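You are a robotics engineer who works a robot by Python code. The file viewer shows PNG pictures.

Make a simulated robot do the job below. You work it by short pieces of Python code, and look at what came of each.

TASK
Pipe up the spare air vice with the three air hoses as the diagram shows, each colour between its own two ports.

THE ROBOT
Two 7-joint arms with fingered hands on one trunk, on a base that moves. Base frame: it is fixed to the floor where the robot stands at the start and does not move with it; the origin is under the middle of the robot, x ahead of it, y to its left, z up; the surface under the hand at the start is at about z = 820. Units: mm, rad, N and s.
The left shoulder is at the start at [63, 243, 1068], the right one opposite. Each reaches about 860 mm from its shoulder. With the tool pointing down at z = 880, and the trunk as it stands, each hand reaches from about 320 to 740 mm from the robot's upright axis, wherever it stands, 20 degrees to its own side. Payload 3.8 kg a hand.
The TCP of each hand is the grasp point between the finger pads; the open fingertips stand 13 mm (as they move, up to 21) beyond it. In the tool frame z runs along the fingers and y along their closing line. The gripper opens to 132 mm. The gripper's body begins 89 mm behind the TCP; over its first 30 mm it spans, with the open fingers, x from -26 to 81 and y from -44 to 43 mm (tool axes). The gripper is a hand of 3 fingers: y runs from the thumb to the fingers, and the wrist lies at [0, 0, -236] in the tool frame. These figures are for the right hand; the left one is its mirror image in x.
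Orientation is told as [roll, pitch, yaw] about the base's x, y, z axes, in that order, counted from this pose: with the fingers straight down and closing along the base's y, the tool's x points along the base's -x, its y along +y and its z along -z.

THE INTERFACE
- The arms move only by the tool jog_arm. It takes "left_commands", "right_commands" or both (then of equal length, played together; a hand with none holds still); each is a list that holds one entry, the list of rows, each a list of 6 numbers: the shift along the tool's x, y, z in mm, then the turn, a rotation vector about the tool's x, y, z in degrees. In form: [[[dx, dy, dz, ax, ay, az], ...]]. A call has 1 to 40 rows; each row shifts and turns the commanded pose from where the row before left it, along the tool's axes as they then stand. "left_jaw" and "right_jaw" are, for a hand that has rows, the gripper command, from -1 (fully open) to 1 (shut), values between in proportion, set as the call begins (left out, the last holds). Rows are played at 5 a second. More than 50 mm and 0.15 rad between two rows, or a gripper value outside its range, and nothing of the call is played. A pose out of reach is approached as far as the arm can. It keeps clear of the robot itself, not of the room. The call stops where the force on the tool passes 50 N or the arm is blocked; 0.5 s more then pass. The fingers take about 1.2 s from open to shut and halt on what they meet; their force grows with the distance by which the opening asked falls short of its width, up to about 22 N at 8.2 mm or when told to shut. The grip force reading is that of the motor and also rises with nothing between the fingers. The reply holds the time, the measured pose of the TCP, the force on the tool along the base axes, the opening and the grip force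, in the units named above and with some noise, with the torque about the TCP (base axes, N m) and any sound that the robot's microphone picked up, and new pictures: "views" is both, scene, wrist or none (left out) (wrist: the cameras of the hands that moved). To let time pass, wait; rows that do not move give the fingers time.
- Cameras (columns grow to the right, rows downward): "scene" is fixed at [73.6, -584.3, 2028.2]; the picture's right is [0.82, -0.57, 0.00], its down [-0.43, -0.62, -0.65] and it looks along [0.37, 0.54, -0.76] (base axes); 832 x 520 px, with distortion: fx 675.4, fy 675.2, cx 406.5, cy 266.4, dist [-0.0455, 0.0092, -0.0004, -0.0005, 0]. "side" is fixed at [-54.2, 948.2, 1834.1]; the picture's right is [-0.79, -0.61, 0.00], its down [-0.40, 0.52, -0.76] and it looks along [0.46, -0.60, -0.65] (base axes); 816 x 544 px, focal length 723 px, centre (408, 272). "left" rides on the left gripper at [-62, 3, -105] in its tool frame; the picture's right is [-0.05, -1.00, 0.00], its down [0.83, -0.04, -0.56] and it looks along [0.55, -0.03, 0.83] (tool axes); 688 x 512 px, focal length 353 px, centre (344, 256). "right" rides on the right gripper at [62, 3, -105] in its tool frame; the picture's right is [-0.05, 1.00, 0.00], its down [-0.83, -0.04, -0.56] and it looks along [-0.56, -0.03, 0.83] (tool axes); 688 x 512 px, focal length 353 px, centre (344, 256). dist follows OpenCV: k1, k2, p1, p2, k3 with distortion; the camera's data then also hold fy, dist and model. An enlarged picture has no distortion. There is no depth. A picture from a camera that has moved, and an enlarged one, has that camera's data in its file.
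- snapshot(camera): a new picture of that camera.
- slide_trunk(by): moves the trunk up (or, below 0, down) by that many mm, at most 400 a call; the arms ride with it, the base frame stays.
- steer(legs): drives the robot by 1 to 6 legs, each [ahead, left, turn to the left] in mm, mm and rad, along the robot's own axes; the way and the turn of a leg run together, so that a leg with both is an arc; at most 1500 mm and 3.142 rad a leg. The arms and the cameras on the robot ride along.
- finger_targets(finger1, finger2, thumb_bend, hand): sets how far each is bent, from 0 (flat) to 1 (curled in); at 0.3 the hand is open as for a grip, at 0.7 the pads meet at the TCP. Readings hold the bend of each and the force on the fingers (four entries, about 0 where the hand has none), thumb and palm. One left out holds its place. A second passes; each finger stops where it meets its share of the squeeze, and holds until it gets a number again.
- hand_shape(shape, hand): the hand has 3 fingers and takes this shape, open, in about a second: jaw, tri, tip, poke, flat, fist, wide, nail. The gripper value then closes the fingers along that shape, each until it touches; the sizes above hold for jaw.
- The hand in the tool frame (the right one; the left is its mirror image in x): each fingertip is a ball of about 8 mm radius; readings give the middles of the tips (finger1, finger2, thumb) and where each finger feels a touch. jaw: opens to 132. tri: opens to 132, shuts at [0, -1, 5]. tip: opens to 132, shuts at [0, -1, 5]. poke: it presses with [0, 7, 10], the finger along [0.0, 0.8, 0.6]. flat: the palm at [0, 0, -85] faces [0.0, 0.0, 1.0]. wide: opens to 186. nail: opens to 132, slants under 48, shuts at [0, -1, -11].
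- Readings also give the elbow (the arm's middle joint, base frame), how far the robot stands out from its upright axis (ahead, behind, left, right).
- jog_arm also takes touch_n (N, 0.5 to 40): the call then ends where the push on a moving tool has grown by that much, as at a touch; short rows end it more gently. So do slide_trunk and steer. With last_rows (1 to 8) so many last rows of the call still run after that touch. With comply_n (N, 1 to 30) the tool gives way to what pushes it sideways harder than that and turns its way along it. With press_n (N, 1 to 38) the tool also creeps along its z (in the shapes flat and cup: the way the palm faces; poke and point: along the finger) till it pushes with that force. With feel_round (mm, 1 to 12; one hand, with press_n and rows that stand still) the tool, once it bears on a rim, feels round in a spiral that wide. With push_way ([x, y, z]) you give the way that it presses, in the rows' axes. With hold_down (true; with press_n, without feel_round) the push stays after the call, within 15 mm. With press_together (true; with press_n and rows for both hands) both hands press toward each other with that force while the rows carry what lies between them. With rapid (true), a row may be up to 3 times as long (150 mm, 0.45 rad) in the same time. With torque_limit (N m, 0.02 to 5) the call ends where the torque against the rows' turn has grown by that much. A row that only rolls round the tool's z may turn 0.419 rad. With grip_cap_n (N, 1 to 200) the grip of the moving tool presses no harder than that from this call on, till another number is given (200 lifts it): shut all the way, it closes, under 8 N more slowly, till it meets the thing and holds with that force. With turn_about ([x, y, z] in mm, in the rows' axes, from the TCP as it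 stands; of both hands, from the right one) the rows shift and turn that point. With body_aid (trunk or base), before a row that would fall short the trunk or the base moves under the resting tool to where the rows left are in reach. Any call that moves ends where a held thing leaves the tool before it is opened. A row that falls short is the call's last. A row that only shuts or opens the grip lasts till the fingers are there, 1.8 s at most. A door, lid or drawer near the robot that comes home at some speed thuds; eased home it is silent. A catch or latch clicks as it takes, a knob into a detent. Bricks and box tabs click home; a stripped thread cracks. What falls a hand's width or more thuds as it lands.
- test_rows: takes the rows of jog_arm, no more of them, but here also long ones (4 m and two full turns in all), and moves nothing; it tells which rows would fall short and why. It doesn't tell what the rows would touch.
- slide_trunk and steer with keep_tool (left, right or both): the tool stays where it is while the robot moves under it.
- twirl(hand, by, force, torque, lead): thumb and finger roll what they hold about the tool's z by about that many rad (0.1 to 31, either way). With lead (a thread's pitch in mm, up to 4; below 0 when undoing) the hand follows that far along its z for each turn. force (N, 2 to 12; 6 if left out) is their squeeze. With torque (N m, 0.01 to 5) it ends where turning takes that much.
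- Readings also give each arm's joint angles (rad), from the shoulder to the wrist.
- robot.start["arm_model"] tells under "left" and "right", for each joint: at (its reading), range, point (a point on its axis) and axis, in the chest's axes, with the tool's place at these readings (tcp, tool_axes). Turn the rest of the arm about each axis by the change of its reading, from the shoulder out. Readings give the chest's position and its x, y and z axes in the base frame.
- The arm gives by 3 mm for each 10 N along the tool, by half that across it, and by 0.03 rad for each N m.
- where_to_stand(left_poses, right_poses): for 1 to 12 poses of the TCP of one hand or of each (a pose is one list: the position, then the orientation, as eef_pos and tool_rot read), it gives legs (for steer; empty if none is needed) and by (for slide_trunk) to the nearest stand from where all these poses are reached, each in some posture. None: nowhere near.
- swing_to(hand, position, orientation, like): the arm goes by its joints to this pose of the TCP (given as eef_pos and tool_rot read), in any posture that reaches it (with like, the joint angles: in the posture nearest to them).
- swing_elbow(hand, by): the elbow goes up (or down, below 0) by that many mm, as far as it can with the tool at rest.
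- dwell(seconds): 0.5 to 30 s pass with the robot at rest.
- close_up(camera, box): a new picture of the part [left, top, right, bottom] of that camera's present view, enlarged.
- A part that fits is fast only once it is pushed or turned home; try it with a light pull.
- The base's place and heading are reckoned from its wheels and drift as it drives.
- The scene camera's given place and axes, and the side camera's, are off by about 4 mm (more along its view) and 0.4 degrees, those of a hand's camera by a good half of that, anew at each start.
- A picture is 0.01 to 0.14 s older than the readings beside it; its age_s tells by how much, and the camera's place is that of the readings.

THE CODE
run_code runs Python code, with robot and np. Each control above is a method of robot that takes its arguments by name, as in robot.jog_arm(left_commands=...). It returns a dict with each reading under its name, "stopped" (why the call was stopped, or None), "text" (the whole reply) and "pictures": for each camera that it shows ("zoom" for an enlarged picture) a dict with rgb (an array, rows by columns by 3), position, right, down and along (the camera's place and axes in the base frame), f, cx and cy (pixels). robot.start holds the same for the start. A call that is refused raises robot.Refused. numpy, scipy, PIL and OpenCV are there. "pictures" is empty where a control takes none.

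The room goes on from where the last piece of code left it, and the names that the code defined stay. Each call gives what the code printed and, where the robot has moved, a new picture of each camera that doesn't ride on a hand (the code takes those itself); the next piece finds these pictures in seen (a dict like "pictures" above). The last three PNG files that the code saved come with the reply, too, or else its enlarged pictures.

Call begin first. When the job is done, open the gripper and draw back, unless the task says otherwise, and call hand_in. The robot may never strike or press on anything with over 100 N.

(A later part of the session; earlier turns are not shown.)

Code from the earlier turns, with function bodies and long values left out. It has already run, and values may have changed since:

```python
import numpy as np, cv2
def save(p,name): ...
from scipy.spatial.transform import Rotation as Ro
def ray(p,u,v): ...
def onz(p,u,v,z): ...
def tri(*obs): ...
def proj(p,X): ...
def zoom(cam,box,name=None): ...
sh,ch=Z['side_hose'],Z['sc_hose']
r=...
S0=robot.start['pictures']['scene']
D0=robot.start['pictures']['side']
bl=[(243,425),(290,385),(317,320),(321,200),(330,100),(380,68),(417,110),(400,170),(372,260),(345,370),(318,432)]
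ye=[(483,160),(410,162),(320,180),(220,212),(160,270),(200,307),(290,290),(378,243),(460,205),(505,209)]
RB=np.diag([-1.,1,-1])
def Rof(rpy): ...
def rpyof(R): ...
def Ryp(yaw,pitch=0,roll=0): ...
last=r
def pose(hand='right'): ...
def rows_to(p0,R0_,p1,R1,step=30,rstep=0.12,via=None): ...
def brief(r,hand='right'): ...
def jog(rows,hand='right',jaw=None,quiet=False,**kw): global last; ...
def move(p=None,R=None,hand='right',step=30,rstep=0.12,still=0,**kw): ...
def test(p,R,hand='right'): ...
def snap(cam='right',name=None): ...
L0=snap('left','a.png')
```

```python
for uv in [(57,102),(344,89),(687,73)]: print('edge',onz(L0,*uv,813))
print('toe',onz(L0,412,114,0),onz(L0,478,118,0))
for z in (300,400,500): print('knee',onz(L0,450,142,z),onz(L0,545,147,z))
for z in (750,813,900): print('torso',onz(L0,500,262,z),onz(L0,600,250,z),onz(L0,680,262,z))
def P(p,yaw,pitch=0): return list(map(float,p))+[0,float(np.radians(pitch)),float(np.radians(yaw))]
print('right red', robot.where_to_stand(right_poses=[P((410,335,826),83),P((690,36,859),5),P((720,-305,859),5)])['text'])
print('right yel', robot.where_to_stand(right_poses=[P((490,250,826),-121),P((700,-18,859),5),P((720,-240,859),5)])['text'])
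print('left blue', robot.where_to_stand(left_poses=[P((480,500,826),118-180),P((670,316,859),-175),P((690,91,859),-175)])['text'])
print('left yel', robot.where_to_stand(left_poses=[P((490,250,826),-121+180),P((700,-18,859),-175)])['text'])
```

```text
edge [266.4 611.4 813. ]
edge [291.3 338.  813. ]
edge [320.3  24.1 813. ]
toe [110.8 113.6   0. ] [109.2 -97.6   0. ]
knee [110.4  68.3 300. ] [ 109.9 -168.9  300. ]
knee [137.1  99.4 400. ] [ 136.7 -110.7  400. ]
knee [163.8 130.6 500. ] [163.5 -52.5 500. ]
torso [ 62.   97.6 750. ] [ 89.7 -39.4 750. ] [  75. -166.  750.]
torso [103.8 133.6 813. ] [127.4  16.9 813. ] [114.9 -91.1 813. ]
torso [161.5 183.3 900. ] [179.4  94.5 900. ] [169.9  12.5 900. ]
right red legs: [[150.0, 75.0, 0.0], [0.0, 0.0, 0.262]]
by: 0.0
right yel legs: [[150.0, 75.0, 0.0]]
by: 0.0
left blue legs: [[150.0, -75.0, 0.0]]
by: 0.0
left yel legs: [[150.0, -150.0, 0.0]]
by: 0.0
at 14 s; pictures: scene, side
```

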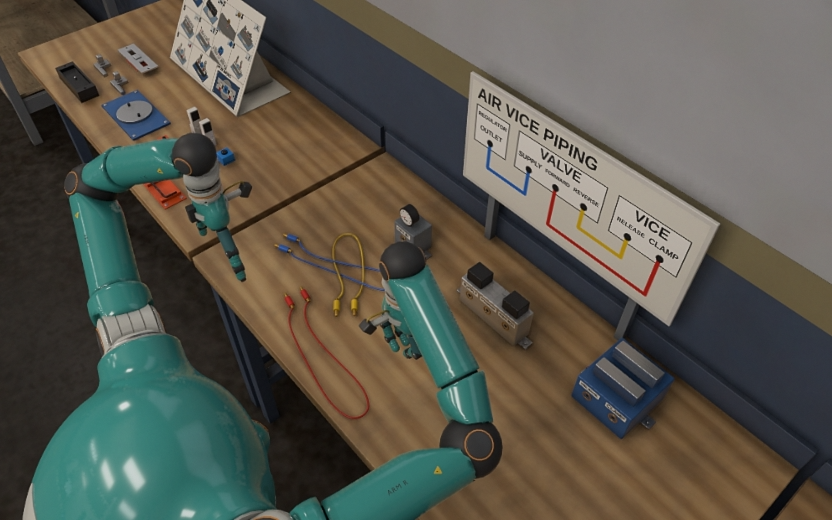

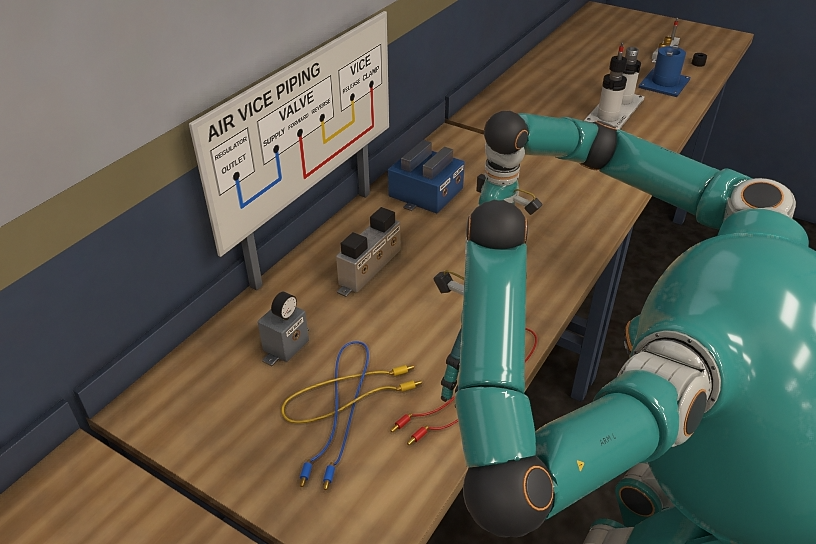

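```python
last=robot.steer(legs=[[115,20,0]]); print(last['text'])
```

```text
t: 16.2
left_eef_pos: [397.7, 358.6, 1073.3]
left_tool_rot: [0.0, 0.0, -0.001]
left_ft_force: [0.0, -0.9, 0.6]
left_torque: [0.0, 0.0, -0.02]
left_opening: 131.6
left_grasp_force: 0.0
left_shape: jaw
left_bend: [0.3, 0.3, 0.3]
left_finger forces: [0.1, 0.1, 0.1, 0.1, 0.0, 0.0]
left_fingertips: [[-11.6, 74.3, 5.3], [12.0, 73.9, 4.7], [-0.4, -75.5, 4.2]]
left_joint angles: [0.253, 1.841, 1.007, 2.183, -0.862, 2.009, -0.564]
left_elbow: [241.7, 563.6, 1167.7]
right_eef_pos: [586.1, 21.8, 987.5]
right_tool_rot: [0.0, -0.001, 0.001]
right_ft_force: [0.2, -0.6, -0.3]
right_torque: [0.01, -0.03, 0.01]
right_opening: 16.4
right_grasp_force: 0.0
right_shape: jaw
right_bend: [0.65, 0.65, 0.65]
right_finger forces: [0.0, 0.0, 0.0, 0.0, 0.0, 0.0]
right_fingertips: [[11.7, 16.1, 5.3], [-12.5, 15.9, 4.7], [0.6, -16.8, 3.0]]
right_joint angles: [1.96, 0.595, -0.848, 1.625, 1.59, -2.011, -0.115]
right_elbow: [529.9, -243.3, 1098.1]
trunk travel left (down, up): [-379.0, 102.0]
robot x, y, heading: [116.9, 19.1, 0.004]
stands out: [509.0, 280.0, 615.0, 331.0]
chest position: [156.2, 19.7, 1078.2]
chest axes: [[0.8966, 0.0013, -0.4429], [-0.0015, 1.0, 0.0001], [0.4429, 0.0006, 0.8966]]
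at 16 s; pictures: scene, side
```

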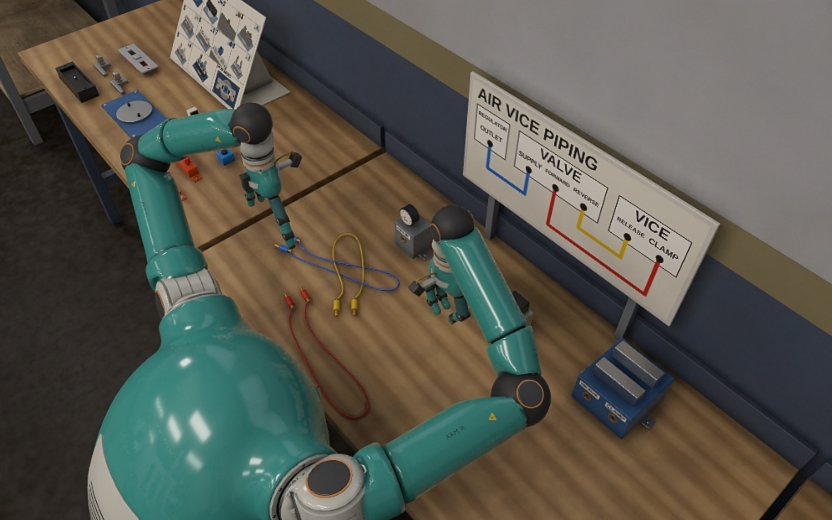

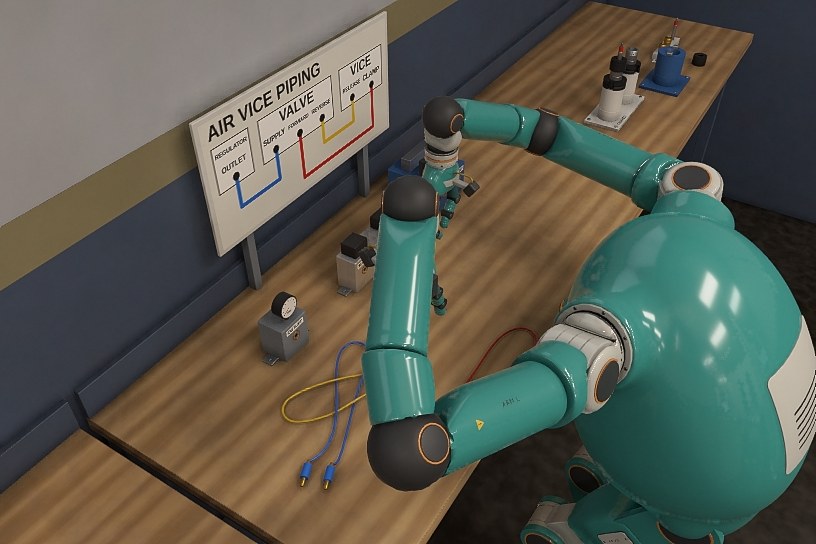

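```python
test((500,497,900),Ryp(-62),'left')
move((500,497,930),Ryp(-62),'left',jaw=0.45,still=2)
A1=snap('left','a.png')
print(last['left_joint angles'],last['left_fingertips'],last['left_elbow'])
```

```text
every row is in reach
left fingertips at the last pose, as now bent (base frame): [[571.0, 520.0, 894.0], [559.0, 542.0, 894.0], [434.0, 461.0, 895.0]]
 t 18.7 pos [499.4, 496.9, 928.9] rpy [ -0.2   0.  -62. ] F [0.49, -0.19, 0.02] open 34.8 ff [0.0, 0.1, 0.0, 0.0, 0.0, 0.0] stop None
[0.099, 1.651, 0.602, 1.89, -1.428, 1.782, -2.257] [[-11.4, 25.4, 4.3], [12.2, 25.1, 4.8], [-0.5, -27.2, 4.2]] [219.9, 580.9, 1100.2]
at 19 s; pictures: scene, side, a.png
```

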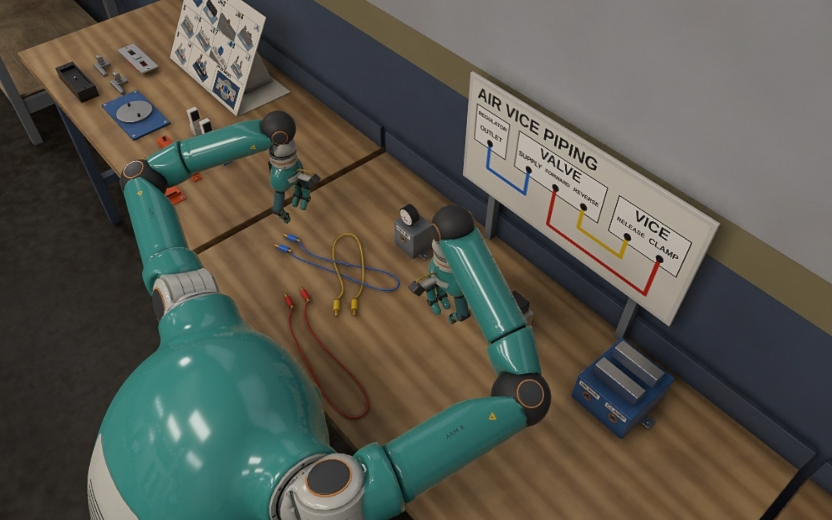

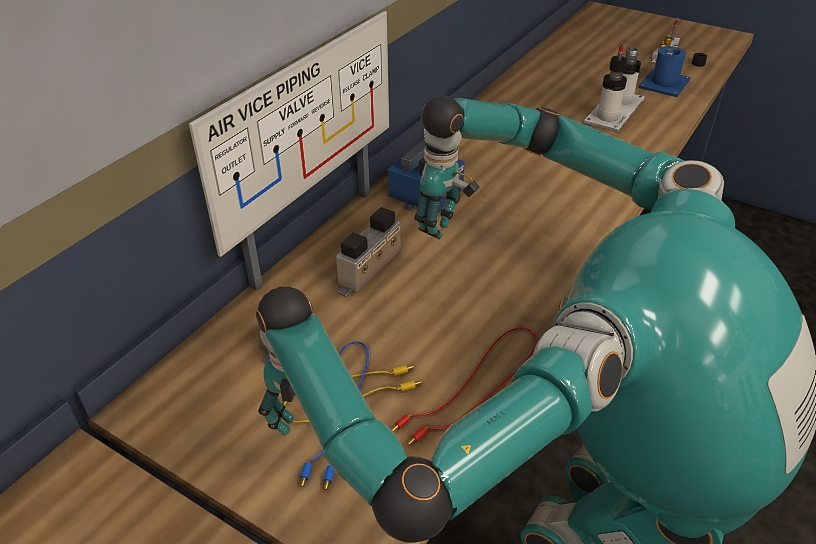

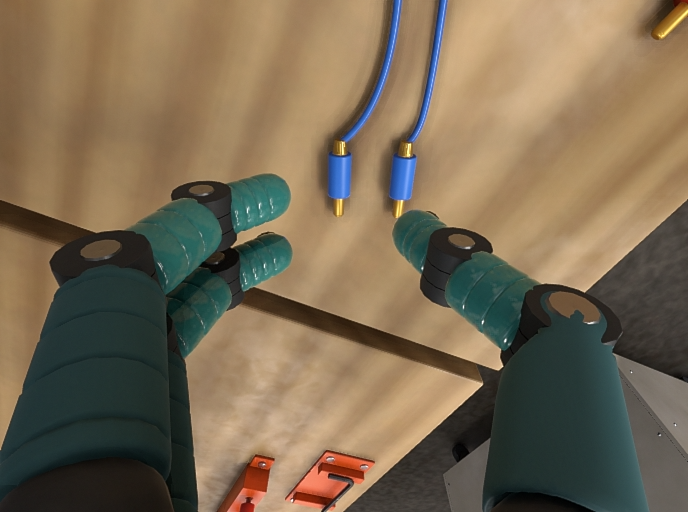

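```python
A1z=zoom('left',[290,125,430,230],'a.png')
move((500,497,860),Ryp(-62),'left',jaw=0.45,still=2)
A2=snap('left','c.png')
c=proj(A2,(493,510,820)); print(c)
A2z=zoom('left',[c[0]-75,c[1]-60,c[0]+85,c[1]+60],'b.png')
```

```text
t 19.9 pos [499.8, 497.0, 861.1] rpy [  0.3  -0.1 -61.9] F [0.02, 0.32, -0.32] open 34.8 ff [0.1, 0.1, 0.0, 0.0, 0.1, 0.0] stop None
[344.1 220.6]
at 20 s; pictures: scene, side, a.png, c.png, b.png
```

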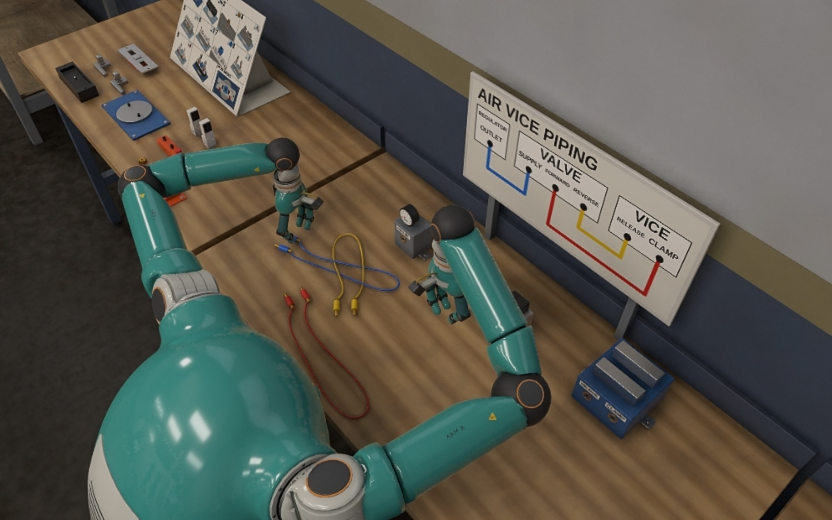

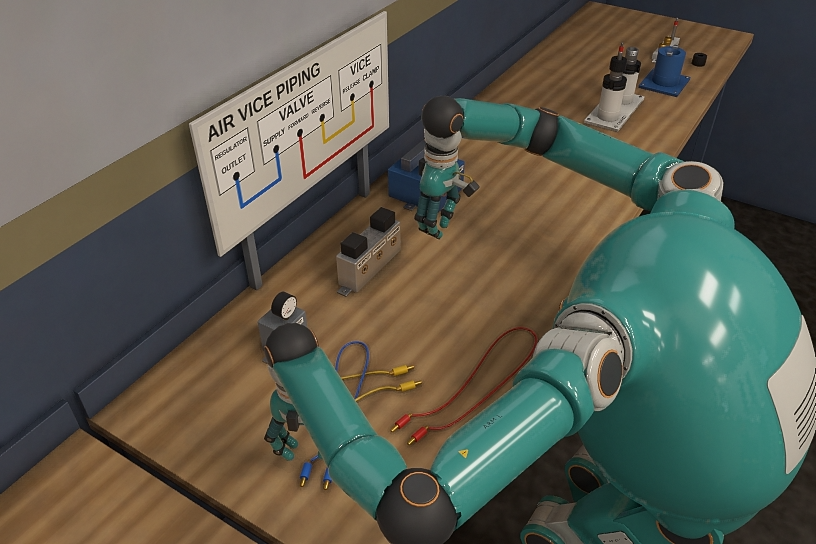

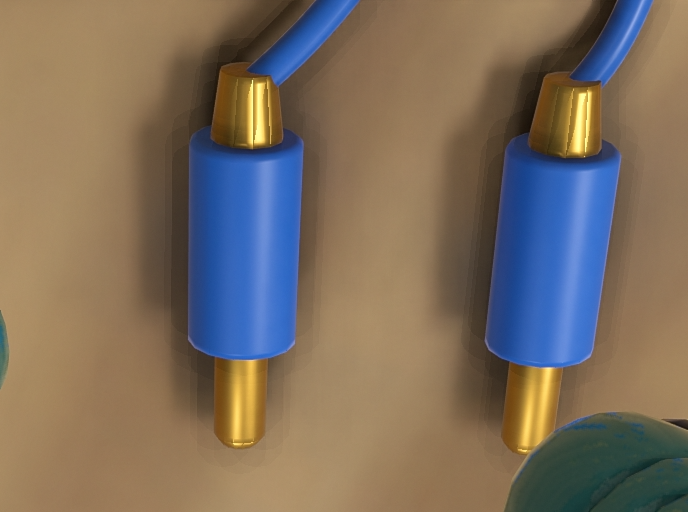

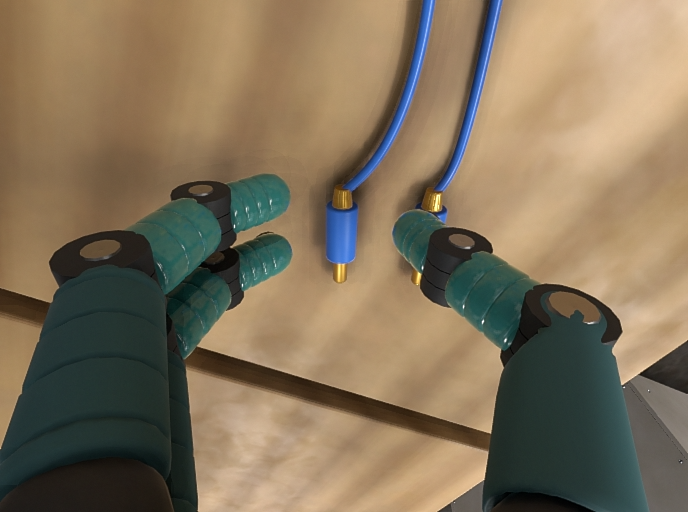

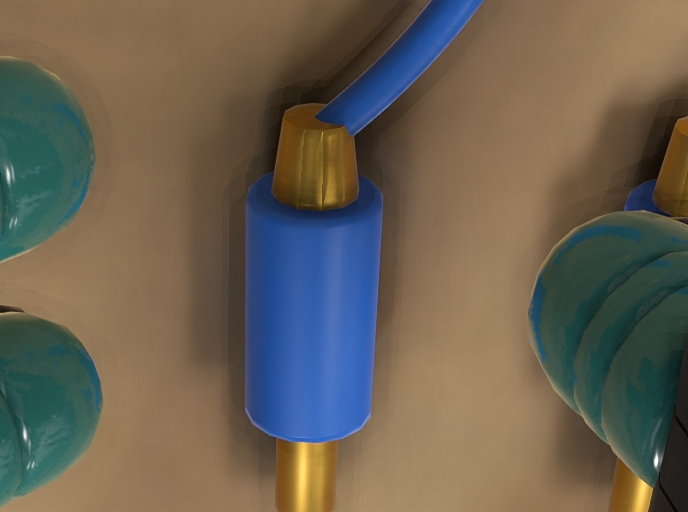

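```python
print(tri((A1z,247,72),(A2z,319,117)))
print(tri((A1z,246,142),(A2z,315,199)))
print(tri((A1z,242,341),(A2z,308,412)))
print(tri((A1z,240,442),(A2,339.5,280)))
for z in (820,823,826):
    print(z)
    for nm,p,pts in (('A1',A1z,[(247,72),(246,142),(242,341),(240,444),(189,142),(303,143),(214,400),(266,400),(211,138),(284,138),(219,72),(277,72)]),('A2',A2z,[(319,117),(315,199),(308,412),None,(247,199),(383,200),(276,480),(336,480),(272,190),(359,192),(284,115),(353,119)])):
        Q=[onz(p,*q,z) if q else onz(A2,339.5,281,z) for q in pts]
        d=lambda i,j: round(float(np.linalg.norm(Q[i]-Q[j])),1)
        print(nm,'ferr',d(0,1),'body',d(1,2),'tip',d(2,3),'bodyD',d(4,5),'tipD',d(6,7),'ferrD',d(8,9),d(10,11),'mid',(Q[1]+Q[2])/2)
```

```text
(array([506. , 490.5, 837. ]), [0.82, 0.82])
(array([502.3, 497.1, 838.3]), [0.71, 0.71])
(array([489.6, 519.8, 834.7]), [0.63, 0.63])
(array([481.8, 533.6, 831. ]), [0.52, 0.52])
820
A1 ferr 8.6 body 26.7 tip 15.3 bodyD 14.2 tipD 7.1 ferrD 9.1 7.1 mid [493.5 514.1 820. ]
A2 ferr 9.2 body 27.1 tip 15.2 bodyD 14.4 tipD 7.1 ferrD 9.2 7.1 mid [490.8 516.2 820. ]
823
A1 ferr 8.5 body 26.4 tip 15.1 bodyD 14.0 tipD 7.0 ferrD 9.0 7.0 mid [494.  513.1 823. ]
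A2 ferr 9.0 body 26.5 tip 14.9 bodyD 14.1 tipD 7.0 ferrD 9.0 6.9 mid [491.6 514.7 823. ]
826
A1 ferr 8.4 body 26.0 tip 14.9 bodyD 13.8 tipD 6.9 ferrD 8.8 6.9 mid [494.6 512.1 826. ]
A2 ferr 8.8 body 25.9 tip 14.6 bodyD 13.8 tipD 6.9 ferrD 8.8 6.8 mid [492.5 513.2 826. ]
at 20 s; pictures: none, as the robot has not moved
```

```python
def camR(p): return np.array([p['right'],p['down'],p['along']]).T
np.set_printoptions(precision=2,suppress=True)
for p in (A1,A1z,A2,A2z): print(p['position'],np.degrees(Ro.from_matrix(camR(p)).as_euler('xyz')))
for i in range(5):
    p=snap('left'); r=robot.dwell(seconds=0.5)
    print(p['position'],np.degrees(Ro.from_matrix(camR(p)).as_euler('xyz')),r['left_eef_pos'],r['left_tool_rot'],r['robot x, y, heading'],r['chest position'])
last=r
```

```text
[ 533.5  443.7 1033. ] [ 146.31   -0.22 -148.94]
[ 533.5  443.7 1033. ] [ 146.31   -0.22 -148.94]
[531.6 443.8 965. ] [ 146.43    0.45 -148.94]
[531.6 443.8 965. ] [ 146.43    0.45 -148.94]
[531.6 443.8 965. ] [ 146.43    0.45 -148.94] [499.8, 496.9, 861.1] [0.007, -0.001, -1.082] [117.2, 19.1, 0.004] [156.3, 20.8, 1079.4]
[531.6 443.7 964.9] [ 146.43    0.46 -148.94] [499.9, 496.9, 861.1] [0.007, -0.001, -1.082] [117.2, 19.1, 0.004] [156.3, 20.8, 1079.4]
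[531.6 443.7 965. ] [ 146.43    0.46 -148.93] [499.9, 496.9, 861.2] [0.007, -0.001, -1.082] [117.2, 19.1, 0.004] [156.3, 20.8, 1079.4]
[531.6 443.7 965. ] [ 146.43    0.46 -148.93] [499.9, 496.9, 861.2] [0.007, -0.001, -1.082] [117.2, 19.1, 0.004] [156.3, 20.8, 1079.4]
[531.6 443.7 965. ] [ 146.43    0.46 -148.94] [499.9, 496.9, 861.2] [0.007, -0.001, -1.082] [117.2, 19.1, 0.004] [156.3, 20.8, 1079.4]
at 22 s; pictures: scene, side
```

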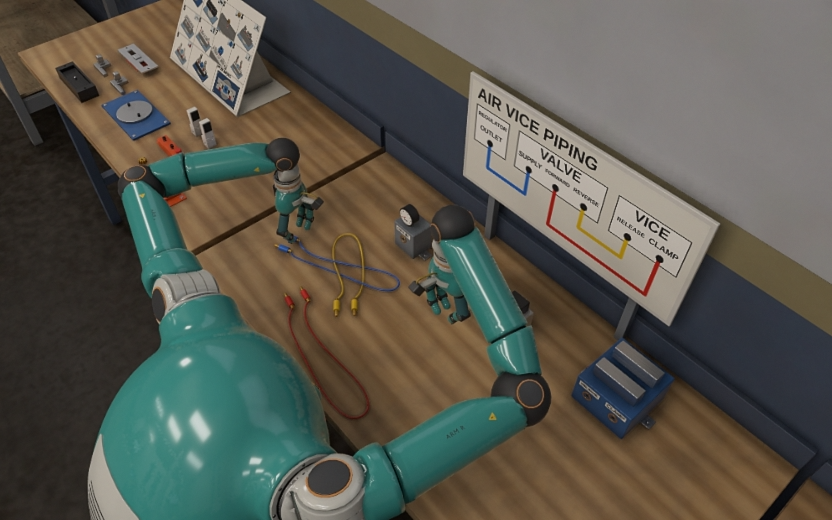

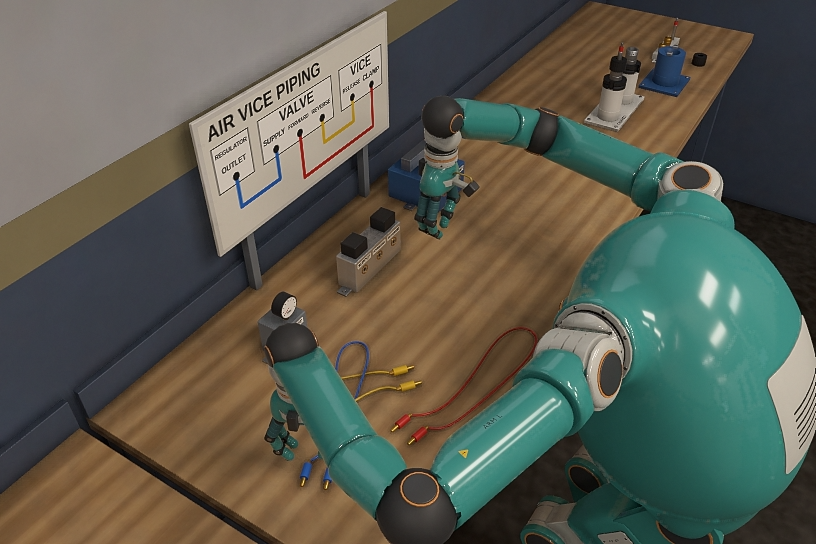

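```python
np.set_printoptions(precision=1,suppress=True)
zc=824
rear=onz(A2z,319,117,zc); tip=onz(A2,339.5,281,zc); bm=(onz(A2z,315,199,zc)+onz(A2z,308,412,zc))/2
ax=(tip-rear)/np.linalg.norm(tip-rear); hd=np.degrees(np.arctan2(ax[1],ax[0])); print(hd,bm)
g=bm-8*ax
move((g[0],g[1],842),Ryp(hd-180),'left',jaw=0.62,still=3)
A3=snap('left'); c=proj(A3,bm); A3z=zoom('left',[c[0]-100,c[1]-80,c[0]+100,c[1]+70],'a.png')
print(last['left_fingertips'])
```

```text
118.89372932431903 [491.9 514.2 824. ]
 t 23.3 pos [496.6, 508.3, 841.0] rpy [ -0.3   0.1 -60.9] F [0.1, 0.14, -0.12] open 25.3 ff [0.0, 0.0, 0.1, 0.0, 0.0, 0.0] stop None
[[-11.8, 19.9, 5.5], [12.4, 18.8, 4.9], [-0.8, -19.8, 2.4]]
at 23 s; pictures: scene, side, a.png
```

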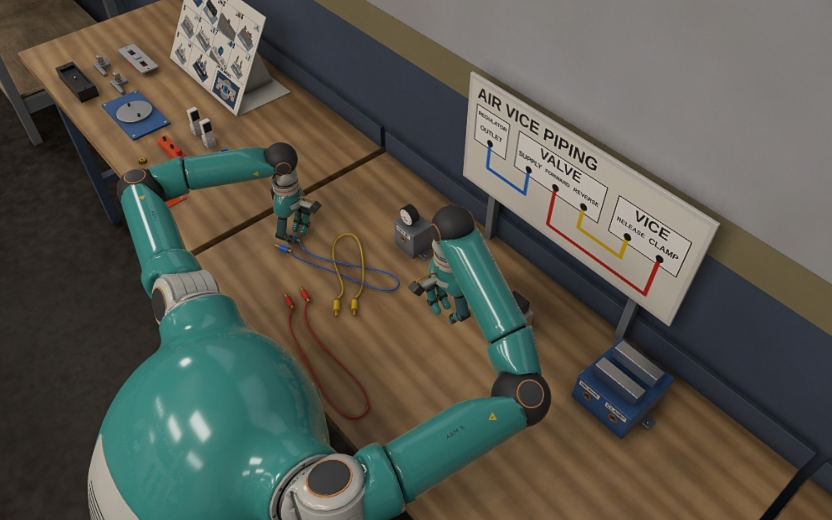

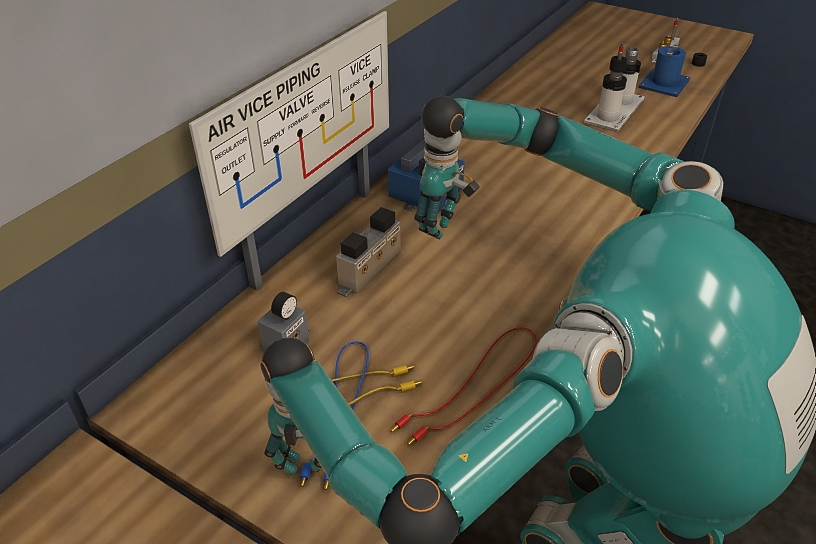

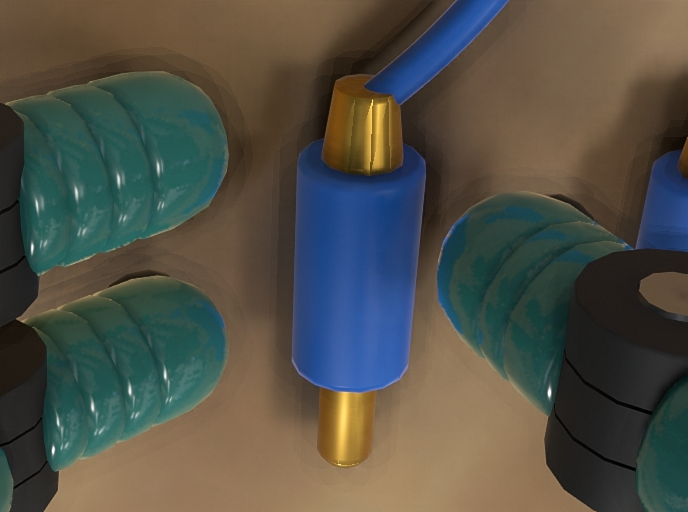

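```python
p,R=pose('left')
for f in last['left_fingertips']: print(proj(A3z,p+R@np.array(f)), 8*A3z['f']/((p+R@np.array(f)-A3z['position'])@A3z['along']))
for z in (821,824,827):
    a=onz(A3z,361,165,z);b=onz(A3z,350,360,z);t=onz(A3z,346,460,z);rr=onz(A3z,366,87,z)
    print(z,R.T@(rr-p),R.T@(a-p),R.T@(b-p),R.T@(t-p),np.linalg.norm(onz(A3z,297,163,z)-onz(A3z,426,168,z)),(a+b)/2)
```

```text
[144.6 158.3] 80.80810977046954
[163.1 363.3] 72.88356645258902
[532.1 287.5] 77.75782170139873
821 [-14.6  -2.1  20. ] [-5.4 -2.1 20. ] [21.2 -2.2 20. ] [37.3 -2.6 20.1] 14.53485266241625 [490.8 514.2 821. ]
824 [-15.8  -2.   17. ] [-6.8 -2.  17. ] [19.2 -2.1 17. ] [34.8 -2.4 17. ] 14.18348636114909 [491.7 512.7 824. ]
827 [-17.   -1.9  14. ] [-8.2 -1.9 14. ] [17.1 -2.  14. ] [32.4 -2.3 14. ] 13.832120059881976 [492.7 511.2 827. ]
at 23 s; pictures: none, as the robot has not moved
```

```python
jog([[-1,-1.7,0,0,0,0]],'left')
jog([[0,0,2,0,0,0]]*10,'left',touch_n=3)
print(last['text'])
A4=snap('left'); A4z=zoom('left',[240,170,450,330],'a.png')
```

```text
t 23.8 pos [495.1, 506.5, 840.3] rpy [ -0.3   0.1 -60.9] F [0.4, -0.3, -1.0] open 25.1 ff [0.0, 0.0, 0.0, 0.0, 0.0, 0.0] stop None
 t 25.4 pos [496.1, 506.2, 834.3] rpy [ -0.3   0.1 -60.9] F [0.3, 0.4, 1.7] open 25.3 ff [0.6, 0.3, 0.0, 0.0, 0.0, 0.0] stop stopped in row 6 (left hand): the force on the tool changed by as much as was asked; the commanded pose now lies on the row's line, as far along as the tool got
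   > stopped in row 6 (left hand): the force on the tool changed by as much as was asked; the commanded pose now lies on the row's line, as far along as the tool got
t: 25.4
left_eef_pos: [496.1, 506.2, 834.3]
left_tool_rot: [-0.005, 0.001, -1.063]
left_ft_force: [0.3, 0.4, 1.7]
left_torque: [0.01, -0.01, -0.01]
left_opening: 25.3
left_grasp_force: 0.0
left_shape: jaw
left_bend: [0.63, 0.62, 0.62]
left_finger forces: [0.6, 0.3, 0.0, 0.0, 0.0, 0.0]
left_fingertips: [[-11.8, 19.9, 5.5], [12.4, 18.8, 4.9], [0.0, -22.2, 4.6]]
left_touch: [[-12.8, 19.4, 14.6], [9.9, 19.8, 14.8], -]
left_joint angles: [0.012, 1.599, 0.428, 1.925, -1.552, 1.552, -2.265]
left_elbow: [207.3, 584.5, 1078.4]
right_eef_pos: [585.8, 22.4, 986.0]
right_tool_rot: [0.0, 0.001, 0.001]
right_ft_force: [-0.5, -0.2, -0.7]
right_torque: [0.03, 0.04, 0.0]
right_opening: 16.4
right_grasp_force: 0.0
right_shape: jaw
right_bend: [0.65, 0.65, 0.65]
right_finger forces: [0.1, 0.1, 0.0, 0.1, 0.0, 0.0]
right_fingertips: [[11.7, 16.1, 5.3], [-12.5, 15.9, 4.7], [0.6, -16.8, 3.0]]
right_joint angles: [1.957, 0.595, -0.85, 1.625, 1.588, -2.009, -0.117]
right_elbow: [527.2, -243.3, 1096.3]
left joints allow a turn about the tool's z of: [0.698, -5.236]
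trunk travel left (down, up): [-380.0, 102.0]
robot x, y, heading: [117.2, 19.1, 0.004]
stands out: [510.0, 280.0, 627.0, 331.0]
chest position: [156.2, 20.7, 1079.4]
chest axes: [[0.897, 0.0013, -0.4421], [-0.0014, 1.0, 0.0001], [0.4421, 0.0006, 0.897]]
stopped in row 6 (left hand): the force on the tool changed by as much as was asked; the commanded pose now lies on the row's line, as far along as the tool got
at 25 s; pictures: scene, side, a.png
```

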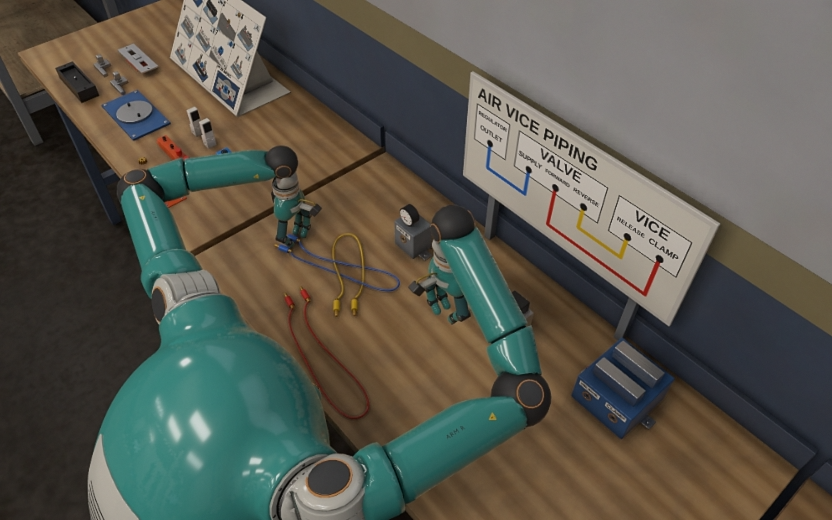

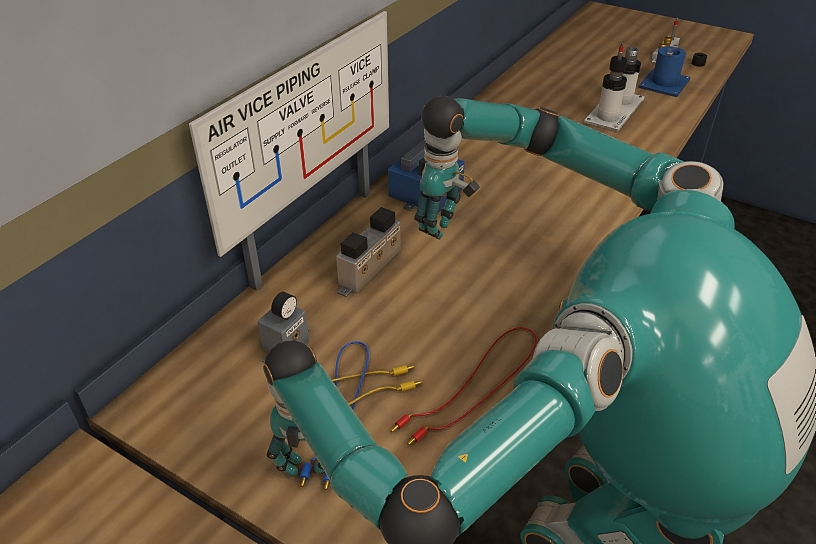

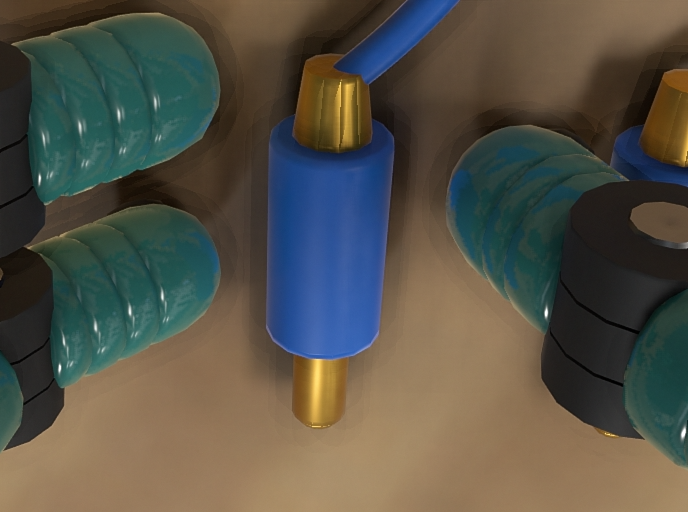

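```python
ZP=827.0
p,R=pose('left')
a=onz(A4z,332,143,ZP);b=onz(A4z,322,326,ZP);t=onz(A4z,318,422,ZP);rr=onz(A4z,334,67,ZP)
print(R.T@(rr-p),R.T@(a-p),R.T@(b-p),R.T@(t-p))
jog([[0]*6]*2,'left',jaw=1.0,grip_cap_n=12)
print(last['left_fingertips'],last['left_touch'] if 'left_touch' in last else None,last['left_grasp_force'])
zoom('left',[240,170,450,330],'a.png')
jog([[0,0,-5,0,0,0]]*4+[[0]*6]*2,'left')
print(last['left_fingertips'],last.get('left_touch'),last['left_grasp_force'])
A5z=zoom('left',[240,170,450,330],'b.png')
c=proj(D0,pose('left')[0]); zoom('side',[c[0]-50,c[1]-40,c[0]+50,c[1]+40],'c.png')
```

```text
[-14.1   1.1   7.3] [-5.1  0.8  7.3] [20.1  0.9  7.3] [35.7  0.7  7.3]
 t 27.1 pos [496.1, 506.1, 834.6] rpy [ -0.3   0.1 -60.9] F [0.26, -0.07, 1.27] open 6.8 ff [4.5, 6.4, 0.0, 0.0, 10.8, 0.0] stop None
[[-11.2, 11.0, 5.4], [12.2, 13.4, 5.6], [-0.4, -12.5, 4.1]] [[-10.9, 6.0, 7.3], [11.6, 8.8, 7.9], [-0.4, -5.8, 5.6]] 11.8
 t 28.3 pos [495.9, 505.3, 853.5] rpy [ -0.3   0.1 -60.9] F [-0.17, -0.07, 0.34] open 6.7 ff [4.5, 5.3, 0.0, 0.1, 10.2, 0.0] stop None
[[-11.2, 11.0, 5.4], [12.2, 13.4, 5.6], [-0.4, -12.5, 4.1]] [[-11.0, 4.1, 6.4], [11.2, 6.6, 7.2], [-0.5, -6.2, 6.4]] 12.2
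at 28 s; pictures: scene, side, a.png, b.png, c.png
```

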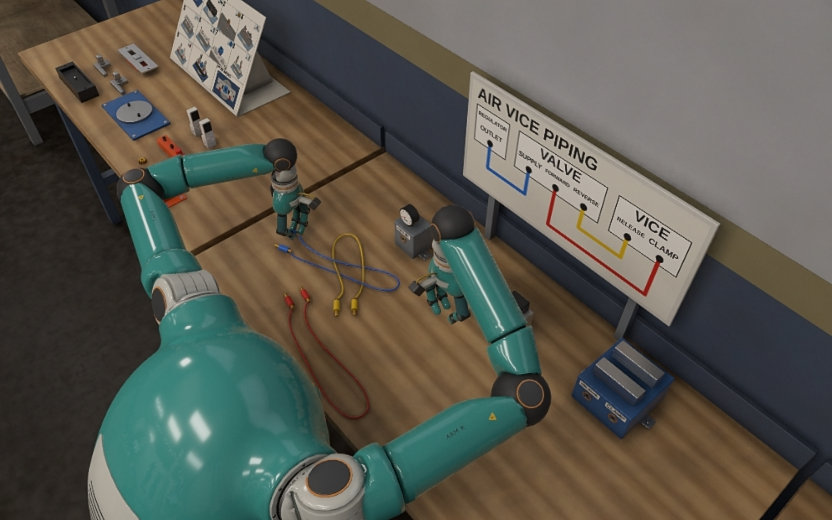

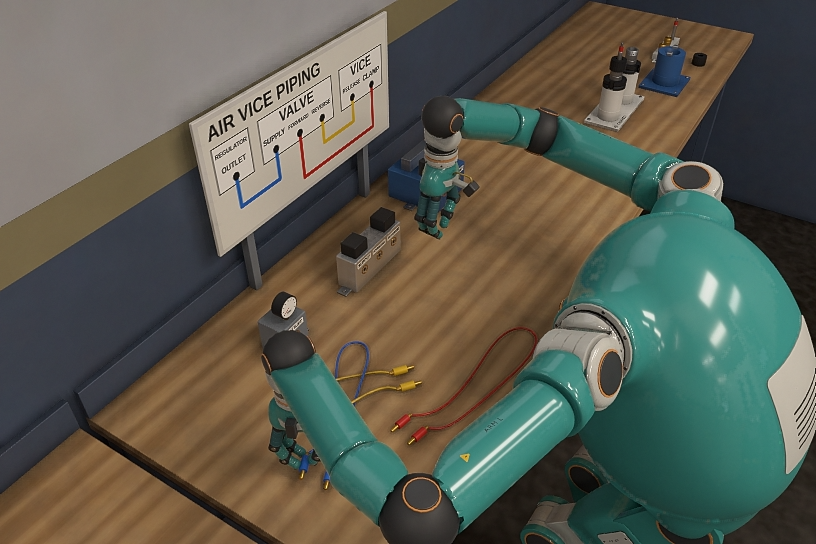

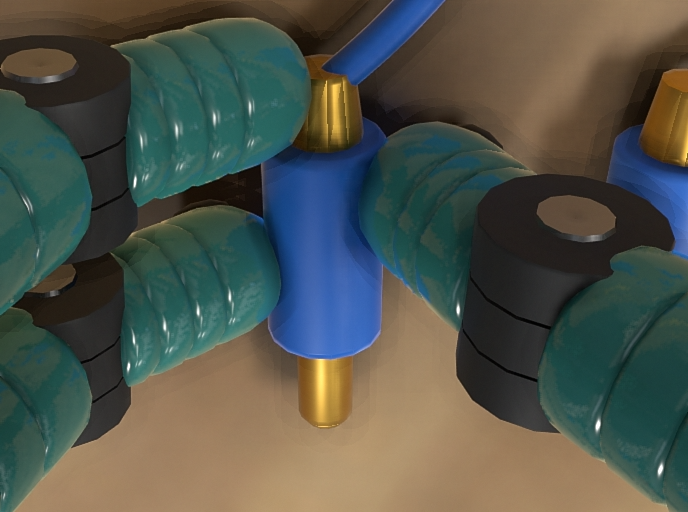

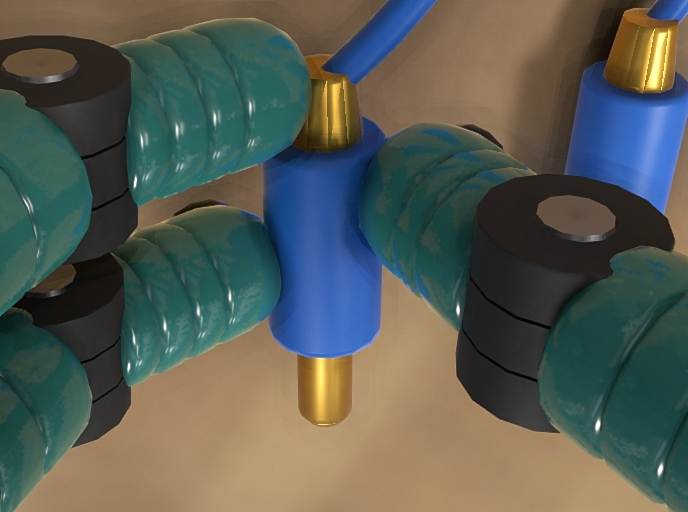

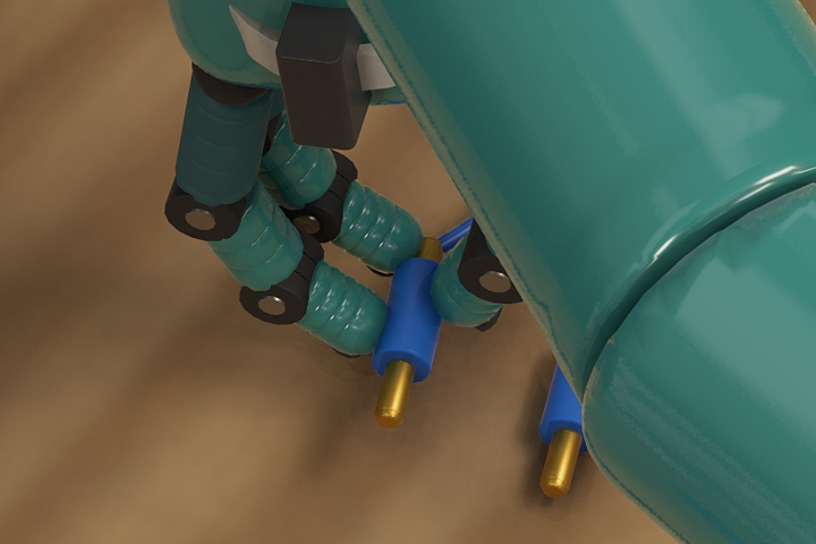

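```python
move((540,510,875),Ryp(-70),'left',step=15,quiet=True)
move((635,505,860),Ryp(-85),'left',step=15)
print(last['left_joint angles'])
move((635,505,838),None,'left',step=10,quiet=True)
jog([[0,0,1.5,0,0,0]]*4,'left',touch_n=2)
```

```text
t 31.6 pos [635.8, 504.5, 861.4] rpy [  0.   -0.1 -84.7] F [0.0, -0.5, 0.1] open 6.7 ff [4.4, 5.3, 0.1, 0.1, 10.0, 0.0] stop None
[-0.658, 2.347, 0.663, 1.292, -0.916, 1.157, -3.009]
 t 33.7 pos [635.7, 505.5, 836.7] rpy [  0.   -0.1 -84.8] F [0.8, 0.3, 0.4] open 6.6 ff [4.4, 5.6, 0.0, 0.0, 10.3, 0.1] stop stopped in row 3 (left hand): the force on the tool changed by as much as was asked; the commanded pose now lies on the row's line, as far along as the tool got
   > stopped in row 3 (left hand): the force on the tool changed by as much as was asked; the commanded pose now lies on the row's line, as far along as the tool got
at 34 s; pictures: scene, side
```

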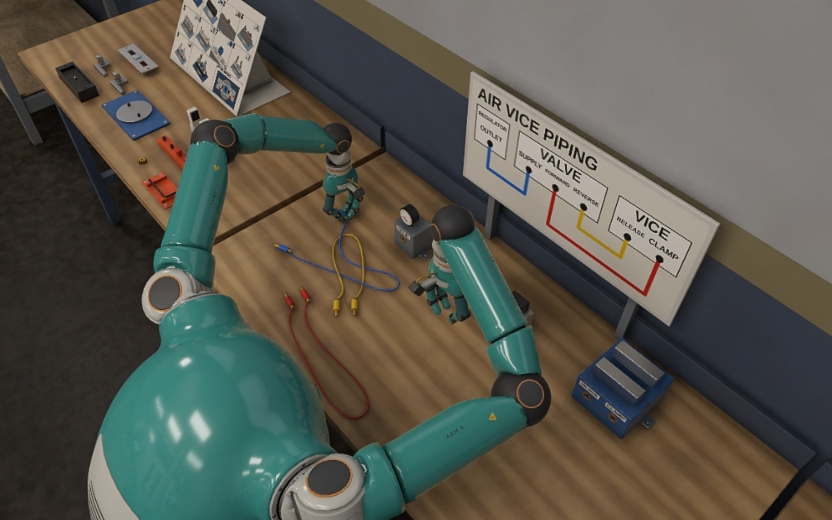

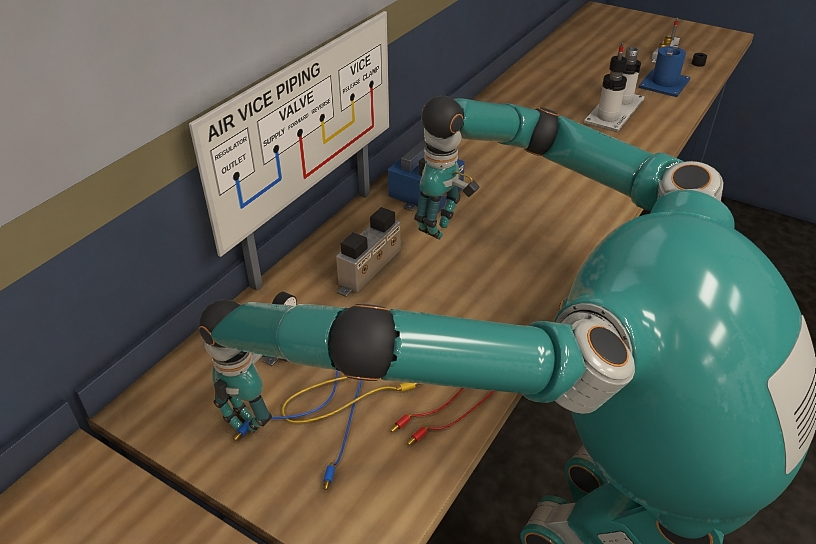

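```python
jog([[0,0,1,0,0,0]],'left',quiet=True)
jog([[0]*6]*2,'left',jaw=0.6)
move((635,505,900),None,'left',step=15,quiet=True)
test((478,268,870),Ryp(59),'left')
move((478,268,900),Ryp(59),'left',quiet=True)
move((478,268,862),Ryp(59),'left',still=3)
print(last['left_joint angles'])
B1=snap('left','a.png')
```

```text
t 35.7 pos [634.4, 506.4, 833.3] rpy [ -0.1  -0.1 -84.8] F [-0.1, -0.19, 1.02] open 25.5 ff [0.0, 0.0, 0.1, 0.1, 0.1, 0.1] stop None
every row is in reach
left fingertips at the last pose, as now bent (base frame): [[467.0, 290.0, 866.0], [455.0, 269.0, 866.0], [498.0, 257.0, 867.0]]
 t 43.0 pos [477.1, 266.6, 861.6] rpy [-0.1 -0.1 58.7] F [0.17, -0.15, -0.6] open 26.3 ff [0.0, 0.1, 0.0, 0.0, 0.0, 0.0] stop None
[-0.225, 2.395, 0.6, 2.3, -1.208, 0.965, 0.522]
at 43 s; pictures: scene, side, a.png
```

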